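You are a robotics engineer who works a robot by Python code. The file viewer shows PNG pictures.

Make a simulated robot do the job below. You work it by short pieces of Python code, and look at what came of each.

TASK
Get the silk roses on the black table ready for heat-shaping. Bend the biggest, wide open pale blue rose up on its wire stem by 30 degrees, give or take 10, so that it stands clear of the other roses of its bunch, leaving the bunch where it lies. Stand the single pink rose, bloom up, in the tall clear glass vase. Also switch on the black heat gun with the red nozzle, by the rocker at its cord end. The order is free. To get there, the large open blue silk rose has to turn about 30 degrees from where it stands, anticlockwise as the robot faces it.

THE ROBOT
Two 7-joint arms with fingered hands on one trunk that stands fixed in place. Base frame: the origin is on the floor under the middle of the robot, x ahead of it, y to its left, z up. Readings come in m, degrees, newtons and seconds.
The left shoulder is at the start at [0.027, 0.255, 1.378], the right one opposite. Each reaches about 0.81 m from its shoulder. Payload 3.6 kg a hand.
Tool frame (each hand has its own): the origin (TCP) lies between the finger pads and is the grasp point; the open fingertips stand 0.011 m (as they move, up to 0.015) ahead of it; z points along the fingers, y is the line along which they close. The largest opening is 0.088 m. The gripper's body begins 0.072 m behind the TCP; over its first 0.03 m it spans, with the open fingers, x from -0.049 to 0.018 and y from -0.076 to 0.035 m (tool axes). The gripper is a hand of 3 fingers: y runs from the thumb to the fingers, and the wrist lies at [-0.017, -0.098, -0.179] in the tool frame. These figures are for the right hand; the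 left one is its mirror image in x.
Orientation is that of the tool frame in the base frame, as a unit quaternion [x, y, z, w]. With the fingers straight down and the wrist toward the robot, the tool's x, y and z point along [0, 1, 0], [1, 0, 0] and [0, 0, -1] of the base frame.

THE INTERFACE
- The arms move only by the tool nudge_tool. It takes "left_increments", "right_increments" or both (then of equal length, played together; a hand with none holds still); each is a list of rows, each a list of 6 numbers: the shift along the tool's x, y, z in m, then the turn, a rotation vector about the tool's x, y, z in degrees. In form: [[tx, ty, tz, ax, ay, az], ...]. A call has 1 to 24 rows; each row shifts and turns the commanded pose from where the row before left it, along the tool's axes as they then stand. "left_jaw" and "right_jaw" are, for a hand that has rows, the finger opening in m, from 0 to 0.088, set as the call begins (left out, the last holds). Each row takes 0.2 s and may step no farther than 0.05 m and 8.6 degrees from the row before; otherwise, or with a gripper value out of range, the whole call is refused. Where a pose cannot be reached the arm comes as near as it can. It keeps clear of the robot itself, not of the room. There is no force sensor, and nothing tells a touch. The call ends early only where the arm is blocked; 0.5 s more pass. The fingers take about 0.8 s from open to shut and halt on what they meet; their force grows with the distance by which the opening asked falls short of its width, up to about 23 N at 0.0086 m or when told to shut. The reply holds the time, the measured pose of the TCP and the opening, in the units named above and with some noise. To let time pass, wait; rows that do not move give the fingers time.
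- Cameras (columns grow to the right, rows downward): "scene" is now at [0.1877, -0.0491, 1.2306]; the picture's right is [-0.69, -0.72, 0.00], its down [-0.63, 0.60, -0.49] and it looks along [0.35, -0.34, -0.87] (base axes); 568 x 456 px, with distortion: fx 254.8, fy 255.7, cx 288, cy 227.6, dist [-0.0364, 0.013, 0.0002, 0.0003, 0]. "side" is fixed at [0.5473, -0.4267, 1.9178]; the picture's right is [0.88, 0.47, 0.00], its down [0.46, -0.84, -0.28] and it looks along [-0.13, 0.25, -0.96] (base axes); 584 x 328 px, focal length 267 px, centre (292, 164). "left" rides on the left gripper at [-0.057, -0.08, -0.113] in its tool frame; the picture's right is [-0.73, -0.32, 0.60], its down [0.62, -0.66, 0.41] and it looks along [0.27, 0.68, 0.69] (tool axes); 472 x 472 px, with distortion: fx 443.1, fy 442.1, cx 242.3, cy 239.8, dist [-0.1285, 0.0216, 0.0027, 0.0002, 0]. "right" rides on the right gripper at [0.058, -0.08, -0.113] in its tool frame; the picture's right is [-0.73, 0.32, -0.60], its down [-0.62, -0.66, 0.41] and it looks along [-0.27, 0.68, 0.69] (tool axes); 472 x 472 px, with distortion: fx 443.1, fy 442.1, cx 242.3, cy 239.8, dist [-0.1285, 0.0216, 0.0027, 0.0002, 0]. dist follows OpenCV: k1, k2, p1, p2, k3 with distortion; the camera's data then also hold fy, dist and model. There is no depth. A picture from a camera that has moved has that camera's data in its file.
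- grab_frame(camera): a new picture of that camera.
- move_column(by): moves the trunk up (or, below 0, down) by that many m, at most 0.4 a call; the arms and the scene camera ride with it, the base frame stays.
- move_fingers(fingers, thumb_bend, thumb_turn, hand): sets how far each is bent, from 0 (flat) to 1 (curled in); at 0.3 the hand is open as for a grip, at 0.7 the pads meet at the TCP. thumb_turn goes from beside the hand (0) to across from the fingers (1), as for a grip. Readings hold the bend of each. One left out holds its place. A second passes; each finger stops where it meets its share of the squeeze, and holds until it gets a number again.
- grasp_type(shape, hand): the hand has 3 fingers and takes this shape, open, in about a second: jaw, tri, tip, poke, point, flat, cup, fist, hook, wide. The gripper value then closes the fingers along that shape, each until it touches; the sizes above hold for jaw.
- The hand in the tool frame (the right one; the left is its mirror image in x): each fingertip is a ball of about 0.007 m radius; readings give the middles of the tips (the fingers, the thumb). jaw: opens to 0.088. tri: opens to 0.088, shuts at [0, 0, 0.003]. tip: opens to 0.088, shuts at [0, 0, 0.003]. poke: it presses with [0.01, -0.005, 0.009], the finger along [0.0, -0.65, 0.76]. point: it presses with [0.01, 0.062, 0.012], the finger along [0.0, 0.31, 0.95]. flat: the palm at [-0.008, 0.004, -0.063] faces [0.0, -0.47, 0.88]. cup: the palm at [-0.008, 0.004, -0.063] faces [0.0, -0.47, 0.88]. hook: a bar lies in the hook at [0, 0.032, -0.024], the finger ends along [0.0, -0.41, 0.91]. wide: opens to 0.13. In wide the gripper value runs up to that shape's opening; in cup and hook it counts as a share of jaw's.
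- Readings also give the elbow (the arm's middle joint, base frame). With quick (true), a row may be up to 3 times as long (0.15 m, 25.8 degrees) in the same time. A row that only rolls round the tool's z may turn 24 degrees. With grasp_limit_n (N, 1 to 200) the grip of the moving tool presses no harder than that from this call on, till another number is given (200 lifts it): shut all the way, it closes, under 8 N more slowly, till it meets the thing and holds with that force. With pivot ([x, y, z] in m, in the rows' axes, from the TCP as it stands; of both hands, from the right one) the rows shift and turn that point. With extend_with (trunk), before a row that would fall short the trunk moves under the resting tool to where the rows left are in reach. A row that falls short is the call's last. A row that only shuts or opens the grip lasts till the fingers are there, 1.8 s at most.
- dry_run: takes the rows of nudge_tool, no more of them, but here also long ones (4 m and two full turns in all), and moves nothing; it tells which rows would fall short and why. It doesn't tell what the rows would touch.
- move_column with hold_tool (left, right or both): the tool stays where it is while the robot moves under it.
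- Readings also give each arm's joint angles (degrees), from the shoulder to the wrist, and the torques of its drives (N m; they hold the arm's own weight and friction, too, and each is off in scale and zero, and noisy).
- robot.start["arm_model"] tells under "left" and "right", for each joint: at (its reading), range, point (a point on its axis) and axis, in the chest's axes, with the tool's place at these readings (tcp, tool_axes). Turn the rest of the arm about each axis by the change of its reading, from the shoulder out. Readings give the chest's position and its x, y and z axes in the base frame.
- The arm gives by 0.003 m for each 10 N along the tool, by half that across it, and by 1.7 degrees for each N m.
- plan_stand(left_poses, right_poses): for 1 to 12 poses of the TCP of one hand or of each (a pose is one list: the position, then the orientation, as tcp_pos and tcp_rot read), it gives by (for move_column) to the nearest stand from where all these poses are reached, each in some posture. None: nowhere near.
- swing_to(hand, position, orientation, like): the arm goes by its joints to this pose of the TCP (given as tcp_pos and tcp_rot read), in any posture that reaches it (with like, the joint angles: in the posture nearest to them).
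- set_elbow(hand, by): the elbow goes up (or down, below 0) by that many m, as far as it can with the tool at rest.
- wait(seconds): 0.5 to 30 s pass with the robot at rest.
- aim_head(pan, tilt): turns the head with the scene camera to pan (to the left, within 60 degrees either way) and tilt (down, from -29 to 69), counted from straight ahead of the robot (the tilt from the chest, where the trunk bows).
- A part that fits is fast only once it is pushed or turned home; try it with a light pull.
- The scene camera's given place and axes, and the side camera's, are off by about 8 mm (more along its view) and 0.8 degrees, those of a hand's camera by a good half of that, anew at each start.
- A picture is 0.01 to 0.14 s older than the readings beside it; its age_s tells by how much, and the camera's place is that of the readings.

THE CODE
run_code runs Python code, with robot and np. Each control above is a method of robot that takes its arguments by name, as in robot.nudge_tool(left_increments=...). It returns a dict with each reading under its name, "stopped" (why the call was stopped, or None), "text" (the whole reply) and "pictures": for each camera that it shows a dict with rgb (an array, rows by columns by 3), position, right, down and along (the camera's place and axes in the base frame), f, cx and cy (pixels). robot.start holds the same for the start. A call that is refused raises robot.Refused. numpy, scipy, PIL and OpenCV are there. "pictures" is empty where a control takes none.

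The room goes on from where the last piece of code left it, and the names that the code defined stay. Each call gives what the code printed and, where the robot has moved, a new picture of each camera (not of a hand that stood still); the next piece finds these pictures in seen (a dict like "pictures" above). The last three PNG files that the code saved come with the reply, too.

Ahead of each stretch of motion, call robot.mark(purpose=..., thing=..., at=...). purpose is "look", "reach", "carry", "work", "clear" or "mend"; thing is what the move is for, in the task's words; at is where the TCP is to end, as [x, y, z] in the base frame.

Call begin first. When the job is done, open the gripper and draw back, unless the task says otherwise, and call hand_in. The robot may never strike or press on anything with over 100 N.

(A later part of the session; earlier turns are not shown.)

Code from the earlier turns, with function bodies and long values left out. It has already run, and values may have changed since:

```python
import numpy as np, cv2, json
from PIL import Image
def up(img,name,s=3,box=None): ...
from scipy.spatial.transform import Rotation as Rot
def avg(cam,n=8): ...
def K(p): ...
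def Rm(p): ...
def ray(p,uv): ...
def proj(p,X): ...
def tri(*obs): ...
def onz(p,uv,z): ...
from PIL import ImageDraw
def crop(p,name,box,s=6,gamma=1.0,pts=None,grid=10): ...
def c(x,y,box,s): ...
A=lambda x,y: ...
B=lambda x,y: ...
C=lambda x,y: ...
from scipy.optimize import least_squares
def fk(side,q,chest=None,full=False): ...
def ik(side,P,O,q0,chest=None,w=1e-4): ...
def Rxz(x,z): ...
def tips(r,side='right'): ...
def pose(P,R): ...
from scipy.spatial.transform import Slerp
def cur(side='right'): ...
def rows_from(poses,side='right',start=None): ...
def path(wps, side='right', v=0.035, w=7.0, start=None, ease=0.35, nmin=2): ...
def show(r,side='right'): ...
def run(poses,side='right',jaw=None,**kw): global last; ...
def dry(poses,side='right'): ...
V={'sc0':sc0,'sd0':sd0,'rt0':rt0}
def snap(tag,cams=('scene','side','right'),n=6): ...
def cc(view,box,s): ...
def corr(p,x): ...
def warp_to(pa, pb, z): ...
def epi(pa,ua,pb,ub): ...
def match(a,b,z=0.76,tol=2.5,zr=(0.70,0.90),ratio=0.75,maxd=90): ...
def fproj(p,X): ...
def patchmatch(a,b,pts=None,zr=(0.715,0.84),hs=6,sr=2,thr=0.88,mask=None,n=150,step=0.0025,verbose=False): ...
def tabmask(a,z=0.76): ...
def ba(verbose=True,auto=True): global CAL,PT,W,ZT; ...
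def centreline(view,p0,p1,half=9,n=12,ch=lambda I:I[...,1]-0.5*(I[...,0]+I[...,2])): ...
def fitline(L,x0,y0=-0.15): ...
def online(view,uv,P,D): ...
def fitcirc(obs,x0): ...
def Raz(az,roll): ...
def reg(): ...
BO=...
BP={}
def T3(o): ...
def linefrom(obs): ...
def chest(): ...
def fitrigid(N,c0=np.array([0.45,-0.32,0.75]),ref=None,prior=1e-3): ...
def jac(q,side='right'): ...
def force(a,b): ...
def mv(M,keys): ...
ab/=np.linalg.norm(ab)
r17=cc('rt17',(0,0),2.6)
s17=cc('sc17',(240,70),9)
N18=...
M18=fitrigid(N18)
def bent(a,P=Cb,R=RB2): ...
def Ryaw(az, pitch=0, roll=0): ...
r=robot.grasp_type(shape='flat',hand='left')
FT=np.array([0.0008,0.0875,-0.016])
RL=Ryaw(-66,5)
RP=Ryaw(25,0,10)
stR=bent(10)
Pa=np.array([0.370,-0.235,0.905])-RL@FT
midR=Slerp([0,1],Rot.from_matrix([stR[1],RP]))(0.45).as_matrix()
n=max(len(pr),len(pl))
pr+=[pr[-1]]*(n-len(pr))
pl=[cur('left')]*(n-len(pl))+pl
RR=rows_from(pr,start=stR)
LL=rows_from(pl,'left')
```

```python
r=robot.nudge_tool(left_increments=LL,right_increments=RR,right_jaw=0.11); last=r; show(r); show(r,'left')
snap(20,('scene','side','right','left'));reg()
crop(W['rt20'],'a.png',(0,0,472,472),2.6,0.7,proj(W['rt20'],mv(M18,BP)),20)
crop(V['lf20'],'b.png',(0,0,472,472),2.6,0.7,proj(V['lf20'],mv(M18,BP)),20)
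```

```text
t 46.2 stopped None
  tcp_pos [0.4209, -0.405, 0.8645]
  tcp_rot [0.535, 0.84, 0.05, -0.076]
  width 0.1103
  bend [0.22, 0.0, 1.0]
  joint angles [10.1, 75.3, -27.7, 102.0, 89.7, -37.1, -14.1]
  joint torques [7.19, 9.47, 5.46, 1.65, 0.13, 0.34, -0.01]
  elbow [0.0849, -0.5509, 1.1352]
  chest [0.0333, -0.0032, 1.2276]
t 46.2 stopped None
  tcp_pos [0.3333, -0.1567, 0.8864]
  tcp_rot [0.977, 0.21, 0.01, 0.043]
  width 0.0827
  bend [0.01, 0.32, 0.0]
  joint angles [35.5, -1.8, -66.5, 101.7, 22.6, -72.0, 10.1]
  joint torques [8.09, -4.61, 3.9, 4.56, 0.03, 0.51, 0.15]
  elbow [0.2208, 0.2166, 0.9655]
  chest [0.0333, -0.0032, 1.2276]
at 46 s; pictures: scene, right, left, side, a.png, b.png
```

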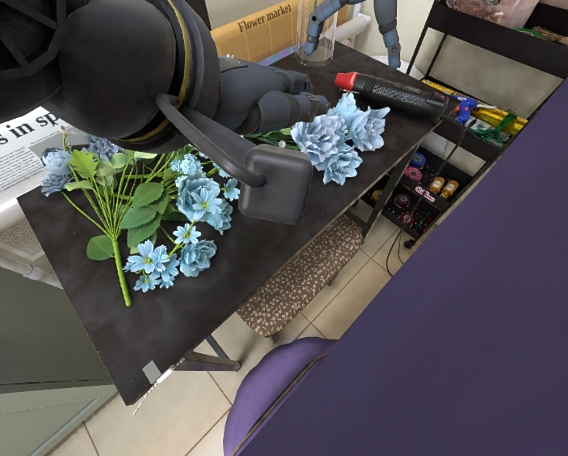

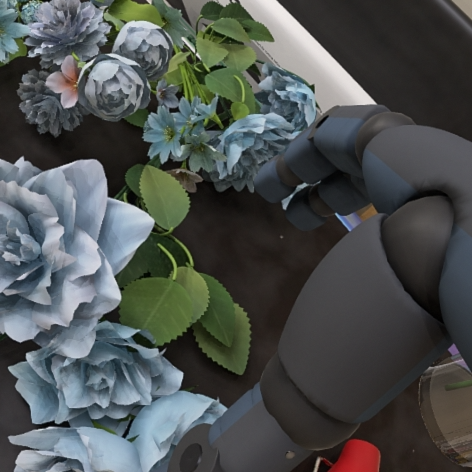

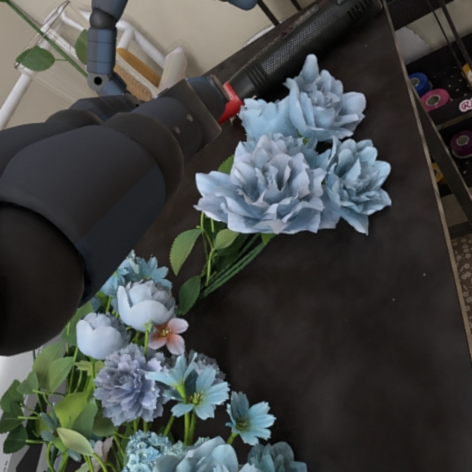

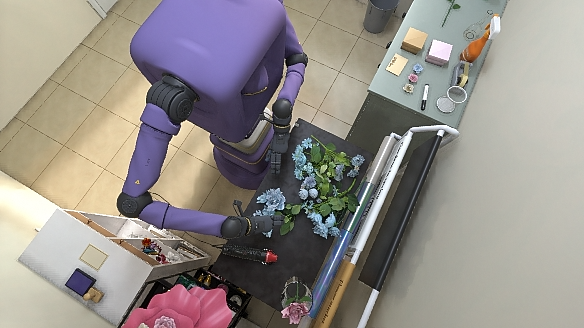

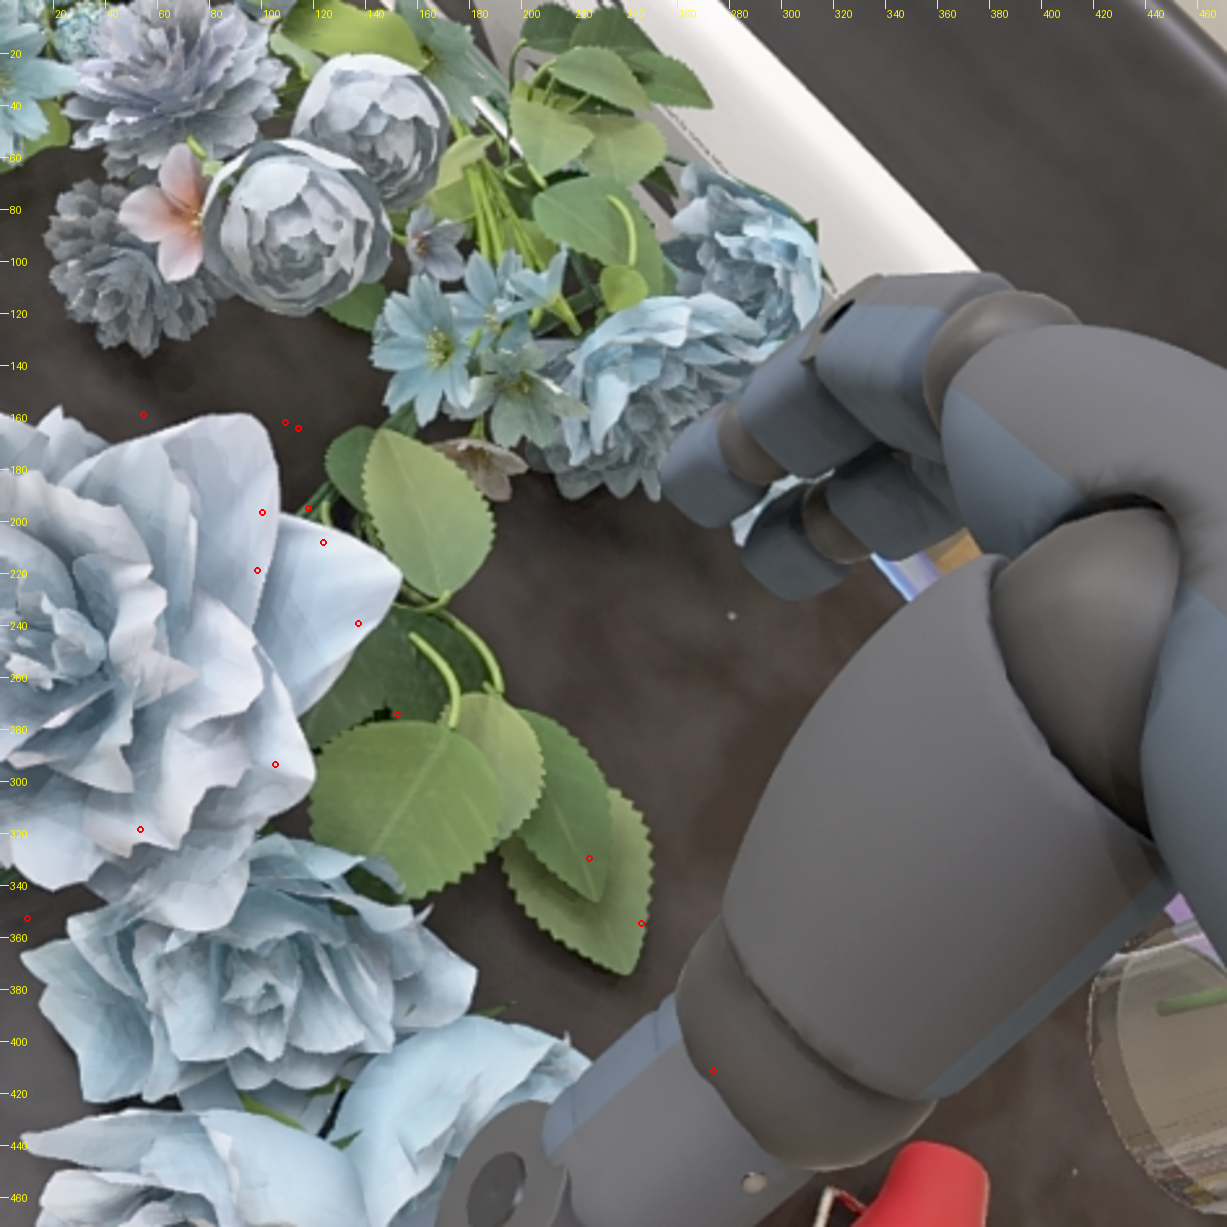

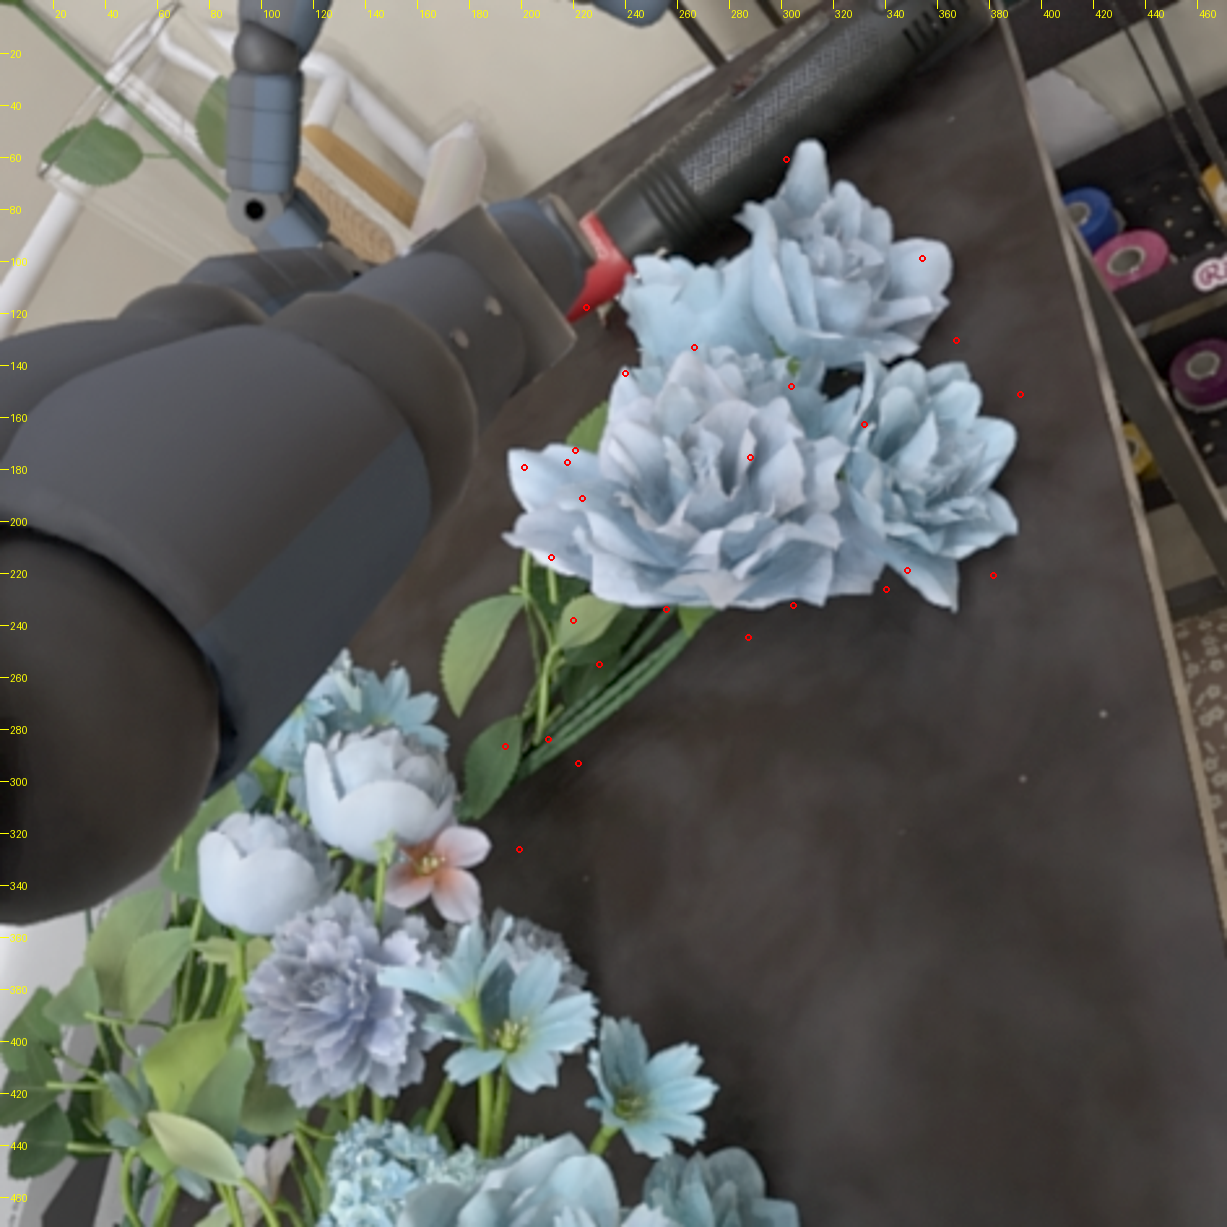

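```python
r20=cc('rt20',(0,0),2.6); l20=cc('lf20',(0,0),2.6)
def refine(view,pts,sp=0.004,sr=0.4,sig=1.0,base=None):
    p0=base or V[view]
    def f(x): 
        p=corr(p0,x); return np.r_[np.concatenate([(proj(p,X)[0]-uv)/sig for X,(v,uv) in pts]),x[:3]/sp,x[3:]/np.radians(sr)]
    s=least_squares(f,np.zeros(6),x_scale=.005,loss='soft_l1'); print(view,s.x[:3],np.degrees(s.x[3:]),np.round(s.fun[:-6],1)); W[view]=corr(p0,s.x); return s.x
r7=cc('rt7',(0,100),3)
SP={'a':onz(W['rt7'],r7(468,913)[1],ZT),'b':onz(W['rt7'],r7(462,1057)[1],ZT),'c':onz(W['rt7'],r7(518,745)[1],ZT),'d':onz(W['sc11'],c(1085,350,(230,70),6),ZT)}
print(SP,proj(V['lf20'],list(SP.values()))*2.6)
CAL['lf']=refine('lf20',[(PT['pf'],l20(430,864)),(PT['d2'],l20(511,1037)),(PT['d3'],l20(627,1107)),(PT['T_sp1'],l20(586,878)),(SP['a'],l20(1023,778)),(SP['b'],l20(1103,714)),(SP['c'],l20(903,832)),(SP['d'],l20(951,119))],sig=1.5)
refine('rt20',[(PT['pf'],r20(197,222)),(PT['T_sp2'],r20(732,616)),(PT['T_sp5'],r20(1075,1172))],sp=0.0015,sr=.25,base=W['rt20'])
crop(W['sc20'],'a.png',(270,80,400,195),10,0.6,proj(W['sc20'],mv(M18,BP)))
crop(W['sd20'],'b.png',(240,175,320,245),15,0.7,proj(W['sd20'],mv(M18,BP)))
Nb20={'B1':[r20(250,418),l20(503,537)],'B2':[r20(403,578),l20(509,450)],'B3':[r20(315,775)],'B4':[r20(180,848)],'B6':[r20(62,407)],'sepal':[l20(690,637)],'B5':[l20(825,605)],'low':[l20(872,592)]}
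Ns20={'lleaf':[r20(378,430),l20(458,716)],'pet2':[r20(412,636)],'leafbase':[r20(455,728)],'leaftip':[r20(628,975)],'leaftip2':[r20(598,902)],'r2tip':[l20(955,610)],'r2c':[l20(1012,425)],'r2b':[l20(965,365)],'r5tip':[l20(810,141)],'r3tip':[l20(948,255)],'dleaf':[l20(465,822)],'lf3':[l20(555,648)],'petiole':[l20(540,742)]}
Mb20=fitrigid(Nb20);Ms20=fitrigid(Ns20);M20=fitrigid({**Nb20,**Ns20})
print('rel',np.degrees(Rot.from_matrix(Ms20[0].T@Mb20[0]).as_rotvec()))
for k in BP: print(k,M20[0]@BP[k]+M20[1],M20[0]@BP[k]+M20[1]-BP[k])
```

```text
{'a': array([ 0.3421, -0.2388,  0.7217]), 'b': array([ 0.3188, -0.2511,  0.7217]), 'c': array([ 0.3773, -0.2321,  0.7217]), 'd': array([ 0.3324, -0.534 ,  0.7217])} [[1009.6255  773.3012]
 [1087.6542  708.6948]
 [ 892.3042  826.5104]
 [ 931.9507  121.5992]]
lf20 [-0.0004  0.0007  0.0056] [-0.0562 -0.2242 -0.7455] [ 0.6  0.7 -0.3 -1.6  0.9  0.4 -0.2  0.2 -0.2  0.2 -0.  -0.  -0.3 -0.2 -0.5 -0.3]
rt20 [ 0.0005 -0.0006 -0.0006] [ 0.084   0.0779 -0.1376] [-0.3 -0.3  0.2  0.6  0.3 -0.4]
t [0.0113 0.0103 0.0001] rot [  9.1558   1.9056 -10.5631] |rot| 14.1 sd [0.0006 0.001  0.0006] [0.7 0.6 0.5] 
 res [ 0.4 -0.8 -0.2 -0.8 -0.8 -1.4  0.6 -0.6  0.9  1.2  0.6 -7.2  0.2  0.7  4.1  2.1 -0.6 -0.   0.3  0.1]
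t [0.0135 0.0092 0.0039] rot [  2.9451  -2.2629 -10.2931] |rot| 10.9 sd [0.0005 0.0006 0.0009] [0.6 0.7 0.5] 
 res [-0.1  0.2  3.5  1.9  0.  -2.2 -4.5 -2.6  7.9 -2.7  4.1 -3.  -0.8  1.  -0.4 -0.6 -5.8 -4.   6.2  0.5  2.6  1.3  4.9 -3.6  6.  -0.5 -1.6 -1.1]
t [0.0138 0.0086 0.0024] rot [ 6.9002 -1.1017 -9.7934] |rot| 12.0 sd [0.0004 0.0004 0.0005] [0.4 0.3 0.2] 
 res [-1.3 -2.3 -0.3 -0.5 -0.7 -4.6 -3.5 -2.9  2.1 -0.9  1.4 -8.2 -0.8  1.8  3.2  1.6  1.2  1.7 -2.5 -0.2  0.7  1.2  3.8  0.  -0.4 -0.2 -4.1  1.5  3.1
 -1.   0.8 -0.4 -2.1 -1.6 -0.   0.  -4.4 -1.2 13.3 14.   7.9 13.2  3.9 -2.8  7.5 -0.3 -1.2  0. ]
rel [ 5.7985  4.6865 -0.518 ]
B1 [ 0.4448 -0.2982  0.8201] [0.0152 0.0039 0.0039]
B2 [ 0.4541 -0.3391  0.818 ] [ 0.0084  0.0017 -0.0007]
B3 [ 0.4213 -0.3652  0.8067] [ 0.0035  0.008  -0.0048]
B4 [ 0.397  -0.36    0.8052] [ 0.0041  0.0124 -0.0049]
B5 [ 0.3728 -0.2776  0.7672] [0.0181 0.0229 0.0038]
B6 [ 0.4201 -0.2761  0.8039] [0.0188 0.0105 0.0056]
B7 [ 0.3909 -0.2705  0.7887] [0.0194 0.0174 0.0053]
B8 [ 0.3644 -0.3308  0.7718] [ 0.0089  0.0226 -0.0027]
B9 [ 0.3807 -0.3525  0.7788] [ 0.0054  0.0185 -0.0047]
sepal [ 0.4169 -0.2837  0.7661] [0.0178 0.0154 0.0044]
low [ 0.3735 -0.2985  0.7418] [0.0148 0.0254 0.0011]
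r2tip [ 0.3517 -0.2893  0.734 ] [0.0161 0.0302 0.0015]
dleaf [ 0.5297 -0.2633  0.7411] [ 0.0231 -0.0001  0.0099]
dleaf2 [ 0.5085 -0.295   0.7476] [0.0173 0.002  0.0056]
lleaf [ 0.5092 -0.2842  0.769 ] [ 0.019  -0.0005  0.007 ]
petiole [ 0.5019 -0.2856  0.7407] [0.0189 0.0042 0.0064]
Bc [ 0.3876 -0.3106  0.8032] [0.0124 0.0153 0.0006]
r3tip [ 0.3405 -0.4426  0.7173] [-0.0101  0.0308 -0.017 ]
r4tip [ 0.4606 -0.4643  0.767 ] [-0.0125  0.004  -0.0157]
lf3 [ 0.478  -0.3075  0.7564] [0.0147 0.0058 0.0033]
pet2 [ 0.4895 -0.3325  0.7534] [0.0106 0.0037 0.0006]
leafbase [ 0.4664 -0.3626  0.773 ] [ 0.0049  0.0045 -0.0034]
leaftip [ 0.4979 -0.4348  0.7314] [-0.0066  0.0027 -0.0113]
leaftip2 [ 0.4918 -0.4141  0.7461] [-0.0032  0.0024 -0.009 ]
r5tip [ 0.3646 -0.4742  0.7659] [-0.0156  0.0201 -0.0196]
r2b [ 0.3352 -0.3659  0.7478] [ 0.0027  0.0296 -0.0079]
r2c [ 0.3248 -0.3413  0.7392] [ 0.0068  0.033  -0.0053]
at 46 s; pictures: a.png, b.png
```

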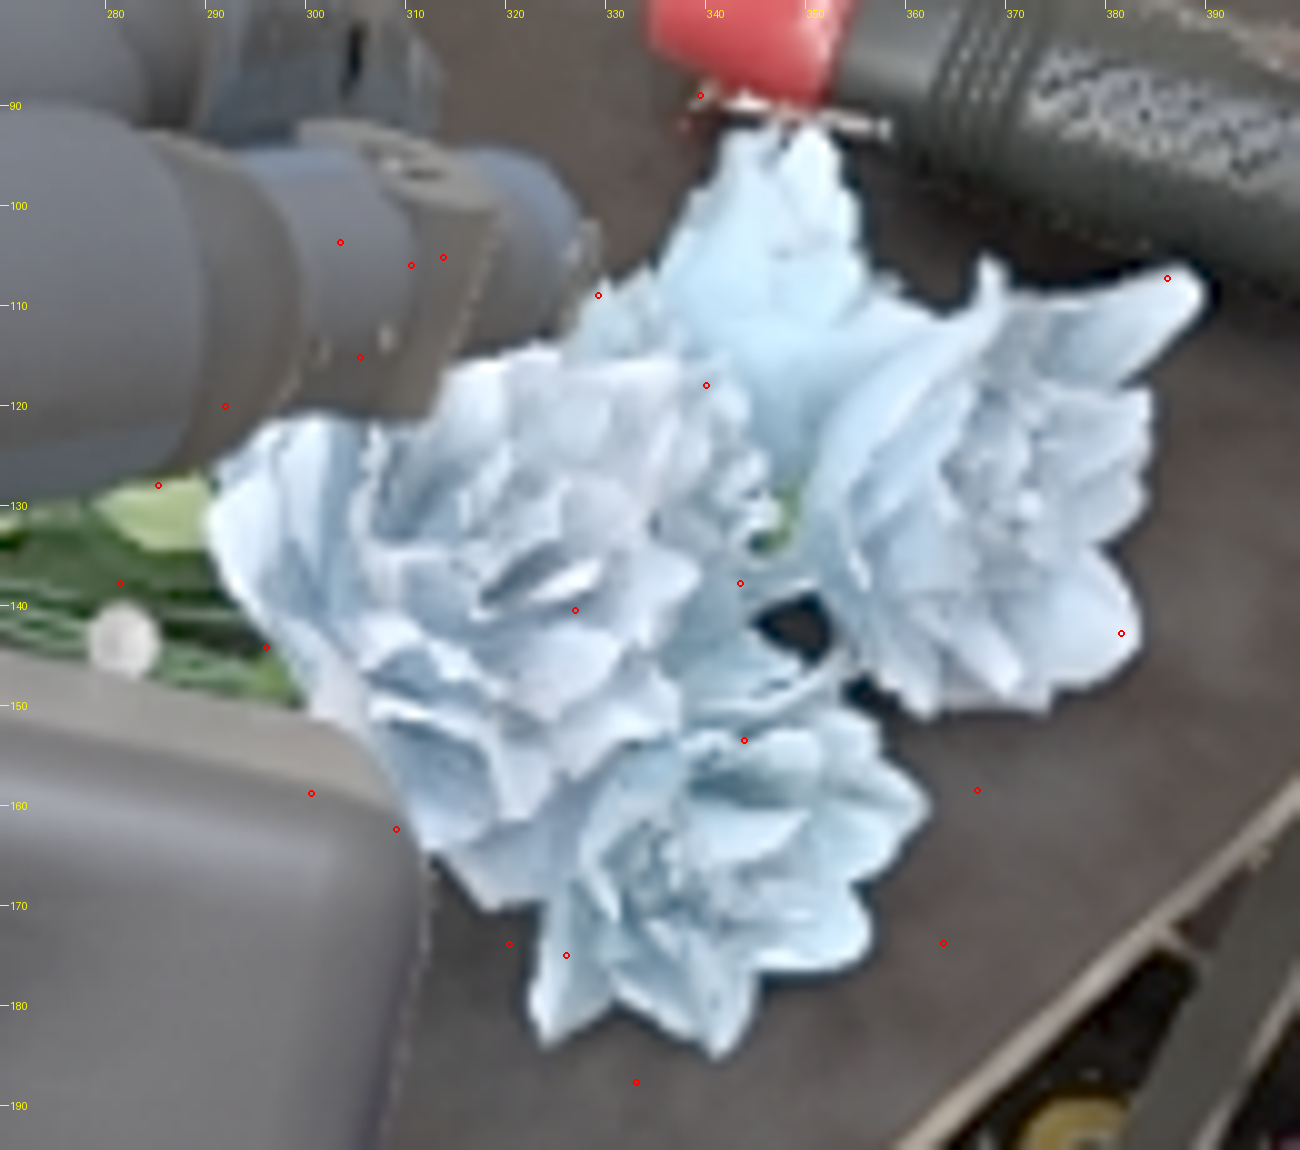

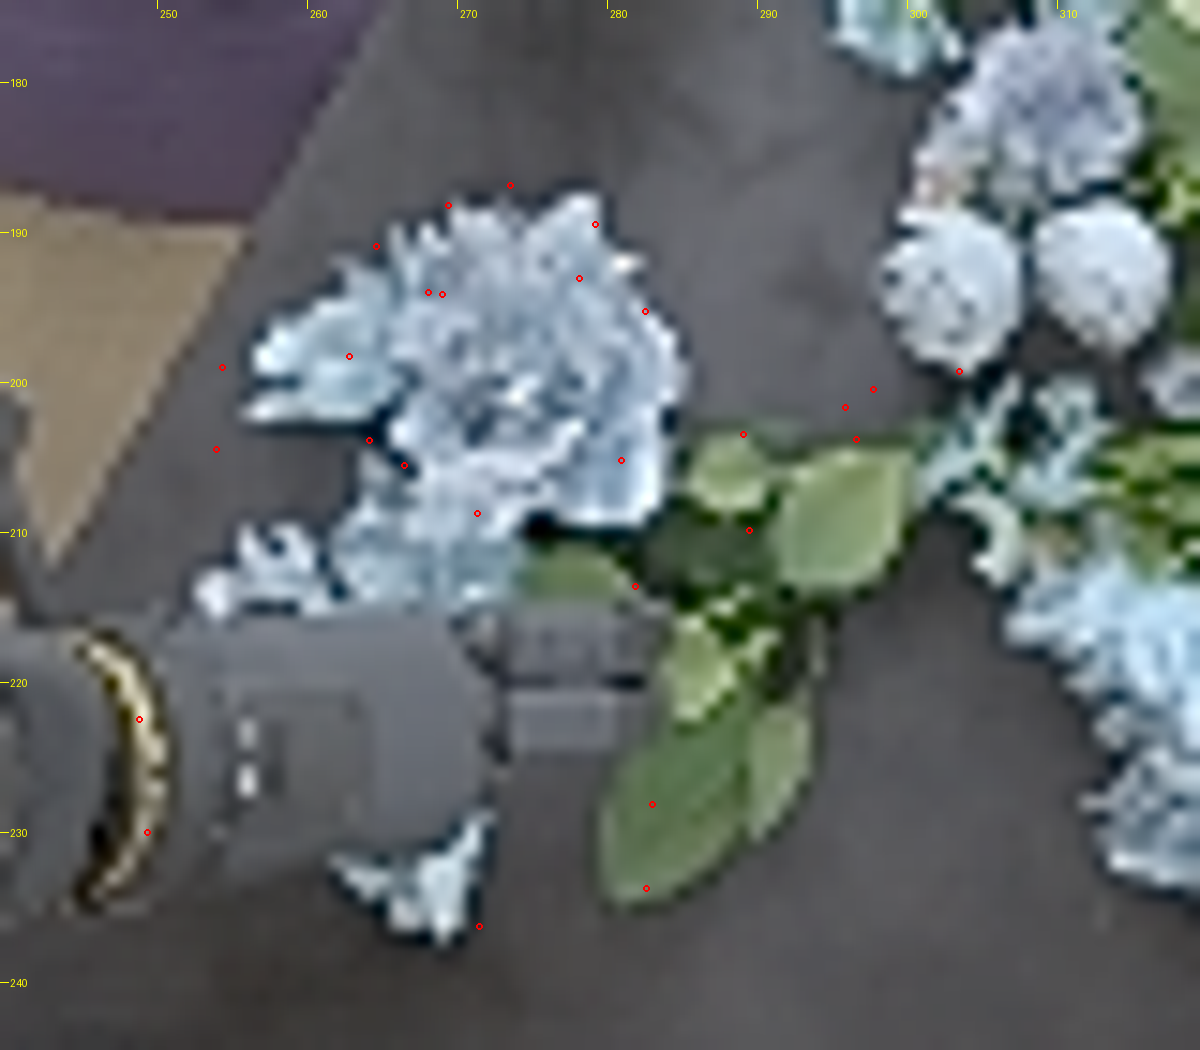

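```python
s20=cc('sc20',(270,80),10); d20=cc('sd20',(240,175),15); r16=cc('rt16',(0,0),2.6); s16=cc('sc16',(240,70),9)
BLOOM=['B1','B2','B3','B4','B5','B6','B7','B8','B9','sepal','low','Bc']
def merge(*ds):
    o={}
    for d in ds:
        for k,v in d.items(): o.setdefault(k,[]).extend(v)
    return o
STA={0:BO,
17:{'B1':[r17(326,506),s17(493,425)],'B2':[r17(497,438),s17(597,280)],'B3':[r17(749,544),s17(833,325)],'B4':[r17(855,625),s17(897,405)],'B6':[r17(308,768),s17(530,625),r16(337,1092),s16(530,625)],'B7':[r17(445,1077),s16(640,800)],'sepal':[r17(353,996),s17(572,770),r16(323,1115),s16(574,770)],
 'B5':[s16(750,903)],'low':[s16(806,915)],'B8':[s16(962,725)],'B9':[s16(965,598)],
 'lleaf':[r17(8,648),s17(200,540)],'lf3':[r17(232,748),s17(412,582),r16(186,730)],'pet2':[r17(308,683),s17(445,500),r16(253,622)],'petiole':[r17(52,798),s17(255,660)],'dleaf2':[r17(78,745),s17(268,598)],'dleaf':[s17(88,665)],'r2tip':[s17(868,1035)],'r2b':[s16(1185,768),r17(1113,1082)],'r2c':[s16(1143,898)],'r3tip':[s16(1330,605)],'leafbase':[r16(468,585)],'leaftip':[r16(530,440)],'leaftip2':[r16(515,457)],'r4tip':[s16(935,147)]},
18:N18,
20:merge(Nb20,Ns20,{'r2tip':[s20(545,1048)],'r2c':[s20(870,945),d20(255,358)],'r2b':[s20(930,805),d20(245,413)],'r3tip':[s20(1140,640)],'r5tip':[s20(1200,280)],'low':[s20(487,910)],'B5':[s20(425,850)],'B6':[s20(207,520)],'B4':[s20(680,358)],'B9':[s20(700,578)],'B8':[s20(680,722)],'leaftip':[d20(620,905)],'lleaf':[d20(905,455)],'r4tip':[d20(443,945)]})}
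def joint(STA,rel={},planar=(),verbose=True):
    keys=list(BO); sts=[s for s in STA if s!=0]; c0=np.array([0.45,-0.32,0.75])
    def un(x):
        X=dict(zip(keys,x[:3*len(keys)].reshape(-1,3))); y=x[3*len(keys):].reshape(-1,12); M={0:((np.eye(3),np.zeros(3)),)*2}
        for s,v in zip(sts,y):
            Rb=Rot.from_rotvec(v[3:6]).as_matrix(); tb=c0+v[:3]-Rb@c0
            Rr=Rot.from_rotvec(v[9:12]).as_matrix(); tr=c0+v[6:9]-Rr@c0
            M[s]=((Rb,tb),(Rb@Rr,Rb@tr+tb))
        return X,M,y
    def f(x,det=False):
        X,M,y=un(x); e=[];lab=[]
        for s,N in STA.items():
            for k,o in N.items():
                R,t=M[s][k in BLOOM]
                for v,uv in o:
                    p=W[v]; 
                    if 'R' not in p: p['R']=Rm(p)
                    e.append((fproj(p,R@X[k]+t)-uv)/(2.0 if v[:2] in('rt','lf') else .6)); lab.append((s,k,v))
        if det: return [(l,np.round(q,1)) for l,q in zip(lab,e) if np.linalg.norm(q)>2.5]
        for s,v in zip(sts,y):
            e.append(v[6:]*(1e-1 if s in rel else 1e4))
            if s in planar: e.append(v[2:5]*1e4)
        return np.concatenate(e)
    x0=np.r_[np.array([BP[k] for k in keys]).ravel(),np.concatenate([np.r_[np.zeros(9),np.radians(rel.get(s,np.zeros(3)))] for s in sts])]
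    sol=least_squares(f,x0,x_scale=.01,loss='soft_l1',max_nfev=60); X,M,y=un(sol.x)
    print('cost',sol.cost)
    for s,v in zip(sts,y): print(s,'base',v[:3],np.degrees(v[3:6]).round(1),'rel',v[6:9],np.degrees(v[9:]).round(1),np.degrees(np.linalg.norm(v[9:])).round(1))
    if verbose: print(f(sol.x,True))
    return X,M
X1,M1=joint(STA); X2,M2=joint(STA,rel={20:np.zeros(3)}); X3,M3=joint(STA,rel={20:np.zeros(3),17:np.zeros(3),18:np.zeros(3)})
```

```text
cost 105.29570616229955
17 base [ 0.0033  0.0052 -0.0015] [ 0.2 -1.3 -3.6] rel [-0.  0.  0.] [-0.  0. -0.] 0.0
18 base [ 0.0013  0.0138 -0.0018] [ 1.7 -2.6 -2.1] rel [-0.  0. -0.] [ 0. -0. -0.] 0.0
20 base [0.0131 0.0081 0.0027] [  6.   -1.3 -10.1] rel [-0. -0. -0.] [ 0. -0. -0.] 0.0
[((0, 'B2', 'sd0'), array([-1.6,  3.1])), ((0, 'r3tip', 'sc11'), array([ 2.2, -3.1])), ((0, 'r4tip', 'sd0'), array([ 5.1, -0.6])), ((0, 'r5tip', 'sc11'), array([ 0.6, -7.6])), ((0, 'r5tip', 'sc0'), array([-0.4, -4.4])), ((17, 'B4', 'sc17'), array([4.8, 0.2])), ((18, 'lf3', 'sc18'), array([0.7, 2.6])), ((18, 'r2tip', 'sc18'), array([-2.9,  0.5])), ((20, 'B4', 'rt20'), array([ 1.4, -3.8])), ((20, 'B5', 'sc20'), array([-1. ,  2.6])), ((20, 'r3tip', 'sc20'), array([-2.8,  4.8]))]
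cost 96.32212742894801
17 base [ 0.0034  0.005  -0.0018] [ 0.1 -1.4 -3.6] rel [-0.  0. -0.] [ 0. -0. -0.] 0.0
18 base [ 0.0013  0.0134 -0.002 ] [ 1.3 -2.6 -2.1] rel [-0.  0. -0.] [ 0. -0. -0.] 0.0
20 base [0.0132 0.0091 0.0032] [  4.   -1.4 -10.3] rel [-0.0003 -0.0008 -0.0021] [ 3.5  1.4 -0.1] 3.8
[((0, 'B2', 'sd0'), array([-1.8,  2.6])), ((0, 'r3tip', 'sc11'), array([ 1.5, -2.2])), ((0, 'r4tip', 'sd0'), array([ 5.2, -0.2])), ((0, 'r5tip', 'sc11'), array([ 0.1, -4.7])), ((0, 'r5tip', 'sc0'), array([-0.5, -2.7])), ((17, 'B4', 'sc17'), array([4.7, 0. ])), ((18, 'lf3', 'sc18'), array([0.8, 2.5])), ((18, 'r2tip', 'sc18'), array([-2.5,  0.2])), ((20, 'B4', 'rt20'), array([ 1.5, -2.8])), ((20, 'leaftip', 'rt20'), array([ 3.8, -1.1])), ((20, 'r3tip', 'sc20'), array([-1.8,  3. ]))]
cost 84.2242122914955
17 base [ 0.0035  0.0052 -0.0014] [-0.5 -1.1 -3.8] rel [-0.0022  0.002  -0.0011] [ 2.9  1.6 -0. ] 3.3
18 base [-0.0003  0.015   0.0005] [-0.1 -3.5 -1.2] rel [ 0.0002  0.0006 -0.0044] [ 4.4  2.8 -1.1] 5.3
20 base [0.0132 0.0093 0.0036] [  3.2  -1.4 -10.4] rel [-0.0019  0.0009 -0.003 ] [6.5 3.1 0. ] 7.2
[((0, 'B2', 'sd0'), array([-1.8,  2.1])), ((0, 'r4tip', 'sd0'), array([ 5.2, -0.1])), ((17, 'B4', 'sc17'), array([4.7, 0.4])), ((18, 'lf3', 'sc18'), array([0.8, 2.4])), ((20, 'B4', 'rt20'), array([ 1.1, -3.3])), ((20, 'leaftip', 'rt20'), array([ 4.4, -1.4])), ((20, 'r3tip', 'sc20'), array([-1.4,  2.5]))]
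at 46 s; pictures: none, as the robot has not moved
```

```python
def cloud(a,bs,box,n=200,thr=0.88,hs=4):
    m=np.zeros(W[a]['rgb'].shape[:2],np.uint8); m[box[1]:box[3],box[0]:box[2]]=1
    pts=cv2.goodFeaturesToTrack(cv2.cvtColor(W[a]['rgb'],cv2.COLOR_RGB2GRAY),n,0.02,4,mask=m)[:,0]
    res={}
    for b in bs:
        for q in patchmatch(a,b,pts=pts,thr=thr,hs=hs):
            if q[3]<1.0: res.setdefault(tuple(q[0]),[]).append((b,q[1]))
    out=[]
    for uv,o in res.items():
        X,e=T3([(a,np.array(uv))]+o)
        if max(e)<1.0: out.append((np.array(uv),X,len(o)))
    return out
CL=cloud('sc11',['sc0','rt12','rt0'],(252,80,392,182))
def isbloom(X):
    d=X-np.array([0.412,-0.327,0.755]); al=d@ab; return al>0.005 and np.linalg.norm(d-al*ab)<0.066 and X[2]>0.758+max(0,(-0.33-X[1]))*0.5 and X[0]<0.45
def track(a,b,CL,Ma_,Mb_,sr=6,hs=5,thr=0.85):
    # patches of view a, moved by the guessed motion, searched in view b
    pa,pb=dict(W[a]),dict(W[b]); pa['R']=Rm(pa);pb['R']=Rm(pb); out=[]
    ia=pa['rgb'].astype(np.float32)**0.7; ib=pb['rgb'].astype(np.float32)**0.7
    for uv,X,n in CL:
        R,t=Mb_ if isbloom(X) else Ma_; Y=R@X+t
        va=pa['position']-X; vb=R.T@(pb['position']-Y); px=0.8*max(np.linalg.norm(va)/pa['f'],np.linalg.norm(vb)/pb['f'])
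        nrm=va/np.linalg.norm(va)+vb/np.linalg.norm(vb);nrm/=np.linalg.norm(nrm); e1=np.cross(nrm,[0.3,0.9,0.1]);e1/=np.linalg.norm(e1);e2=np.cross(nrm,e1)
        gi=np.arange(-hs-sr,hs+sr+1)*px; G=gi[None,:,None]*e1+gi[:,None,None]*e2
        ma=fproj(pa,X+G[sr:-sr,sr:-sr]).astype(np.float32); mb=fproj(pb,(X+G)@R.T+t).astype(np.float32)
        T_=cv2.remap(ia,ma[...,0],ma[...,1],cv2.INTER_CUBIC); s=cv2.remap(ib,mb[...,0],mb[...,1],cv2.INTER_CUBIC)
        T_=T_-T_.mean((0,1)); q=np.nan_to_num(cv2.matchTemplate(s,T_,cv2.TM_CCOEFF_NORMED)); j,i=np.unravel_index(q.argmax(),q.shape)
        if 0<i<2*sr and 0<j<2*sr and q[j,i]>thr:
            dx=.5*(q[j,i-1]-q[j,i+1])/(q[j,i-1]-2*q[j,i]+q[j,i+1]-1e-9); dy=.5*(q[j-1,i]-q[j+1,i])/(q[j-1,i]-2*q[j,i]+q[j+1,i]-1e-9)
            out.append((X,b,fproj(pb,R@(X+(i+dx-sr)*px*e1+(j+dy-sr)*px*e2)+t)))
    return out
def fitobs(obs,M0,c0=np.array([0.45,-0.32,0.75])):
    def f(x):
        Rr=Rot.from_rotvec(x[3:]).as_matrix(); return np.concatenate([(proj(W[v],Rr@(X-c0)+c0+x[:3])[0]-uv)/(1.5 if v[:2] in('rt','lf') else .4) for X,v,uv in obs])
    s=least_squares(f,np.r_[M0[0]@c0+M0[1]-c0,Rot.from_matrix(M0[0]).as_rotvec()],x_scale=[.01]*3+[.1]*3,loss='cauchy'); sd=np.sqrt(np.diag(np.linalg.inv(s.jac.T@s.jac)))
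    print(len(obs),'t',s.x[:3],'rot',np.degrees(s.x[3:]).round(1),'sd',np.degrees(sd[3:]).round(1),'med',np.median(abs(s.fun)).round(2))
    Rr=Rot.from_rotvec(s.x[3:]).as_matrix(); return Rr,c0+s.x[:3]-Rr@c0
print(len(CL),sum(isbloom(X) for _,X,_ in CL))
for s,vs in ((17,['sc16','sc17','rt17']),(20,['sc20','lf20'])):
    ob=sum([track('sc11',v,CL,*M1[s]) for v in vs],[])
    A_=fitobs([o for o in ob if not isbloom(o[0])],M1[s][0]);B_=fitobs([o for o in ob if isbloom(o[0])],M1[s][1]);print(s,np.degrees(Rot.from_matrix(A_[0].T@B_[0]).as_rotvec()).round(1))
CL0=cloud('rt0',['sc0','rt12','sc11'],(85,140,275,365),hs=5,thr=.86); print(len(CL0))
ob=sum([track('sc11',v,CL,*M1[20]) for v in ['sc20','lf20']],[])+track('rt0','rt20',CL0,*M1[20],thr=.8)+track('rt0','lf20',CL0,*M1[20],thr=.8)
A20=fitobs([o for o in ob if not isbloom(o[0])],M1[20][0]);B20=fitobs([o for o in ob if isbloom(o[0])],M1[20][1]);print(np.degrees(Rot.from_matrix(A20[0].T@B20[0]).as_rotvec()).round(1))
im=Image.fromarray(W['sc11']['rgb']).crop((240,70,400,190)).resize((1280,960),Image.BICUBIC);d=ImageDraw.Draw(im)
for uv,X,n in CL:
    x,y=(uv[0]-239.5)*8,(uv[1]-69.5)*8; d.ellipse([x-4,y-4,x+4,y+4],fill=(255,0,0) if isbloom(X) else (255,255,0)); d.text((x+5,y-5),'%d'%((X[2]-.72)*1000),fill=(0,0,0))
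im.save('a.png')
```

```text
75 24
75 t [ 0.0031  0.0053 -0.0023] rot [-1.1 -1.5 -3.7] sd [0.2 0.3 0.2] med 1.01
35 t [ 0.0036  0.0039 -0.0025] rot [ 0.3 -1.  -4.3] sd [0.6 0.6 0.5] med 0.4
17 [ 1.3  0.6 -0.6]
52 t [0.0138 0.007  0.0005] rot [  0.3  -3.4 -10.2] sd [0.4 0.6 0.3] med 0.97
19 t [ 0.0161  0.009  -0.0022] rot [ 9.6 -0.  -8.7] sd [1.7 1.6 1.4] med 0.54
20 [9.1 4.2 1.2]
50
72 t [0.0139 0.0081 0.0006] rot [ 4.4 -2.7 -9.2] sd [0.5 0.4 0.3] med 0.9
29 t [ 0.0138  0.0096 -0.0008] rot [ 8.7  0.7 -9.5] sd [1.1 1.2 0.9] med 0.62
[ 4.   3.7 -0.5]
at 46 s; pictures: a.png
```

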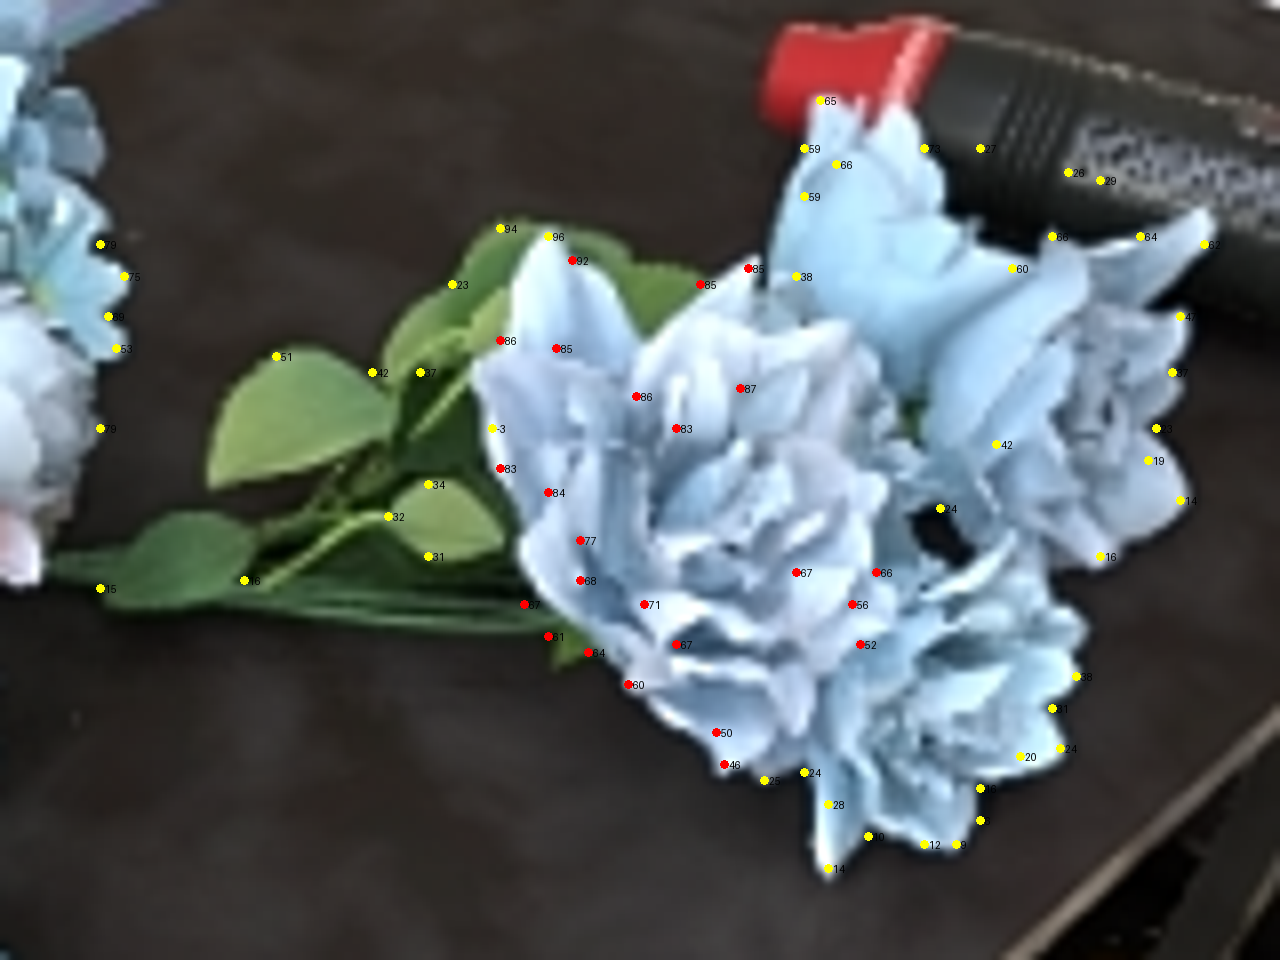

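```python
robot.mark(purpose='reach',thing='biggest, wide open pale blue rose',at=[0.372,-0.215,0.708])
r=robot.move_column(by=-0.12,hold_tool='right'); last=r; show(r); show(r,'left'); print(tips(last,'left'))
snap(21,('scene','side','right','left'));reg()
crop(W['lf21'],'b.png',(0,0,472,472),2.6,0.7,proj(W['lf21'],[M1[20][0][0]@X1[k]+M1[20][0][1] for k in X1]),20)
```

```text
t 48.8 stopped None
  tcp_pos [0.4209, -0.4048, 0.865]
  tcp_rot [0.534, 0.84, 0.05, -0.076]
  width 0.1103
  bend [0.22, 0.0, 1.0]
  joint angles [16.2, 105.5, -30.7, 118.4, 115.4, -26.0, -16.2]
  joint torques [6.1, 10.36, 4.94, -0.27, 0.22, 0.47, -0.07]
  elbow [0.1052, -0.5598, 1.1764]
  chest [0.0704, -0.0013, 1.1068]
t 48.8 stopped None
  tcp_pos [0.3354, -0.1572, 0.7659]
  tcp_rot [0.977, 0.21, 0.01, 0.043]
  width 0.0827
  bend [0.01, 0.32, 0.0]
  joint angles [32.5, -3.7, -64.9, 106.9, 15.7, -76.5, 7.3]
  joint torques [6.4, -5.39, 2.89, 4.28, 0.14, 0.69, 0.14]
  elbow [0.2158, 0.2045, 0.8222]
  chest [0.0704, -0.0013, 1.1068]
[[ 0.3615 -0.2402  0.7921]
 [ 0.3804 -0.2324  0.793 ]
 [ 0.3219 -0.2114  0.8098]]
at 49 s; pictures: scene, left, side, b.png
```

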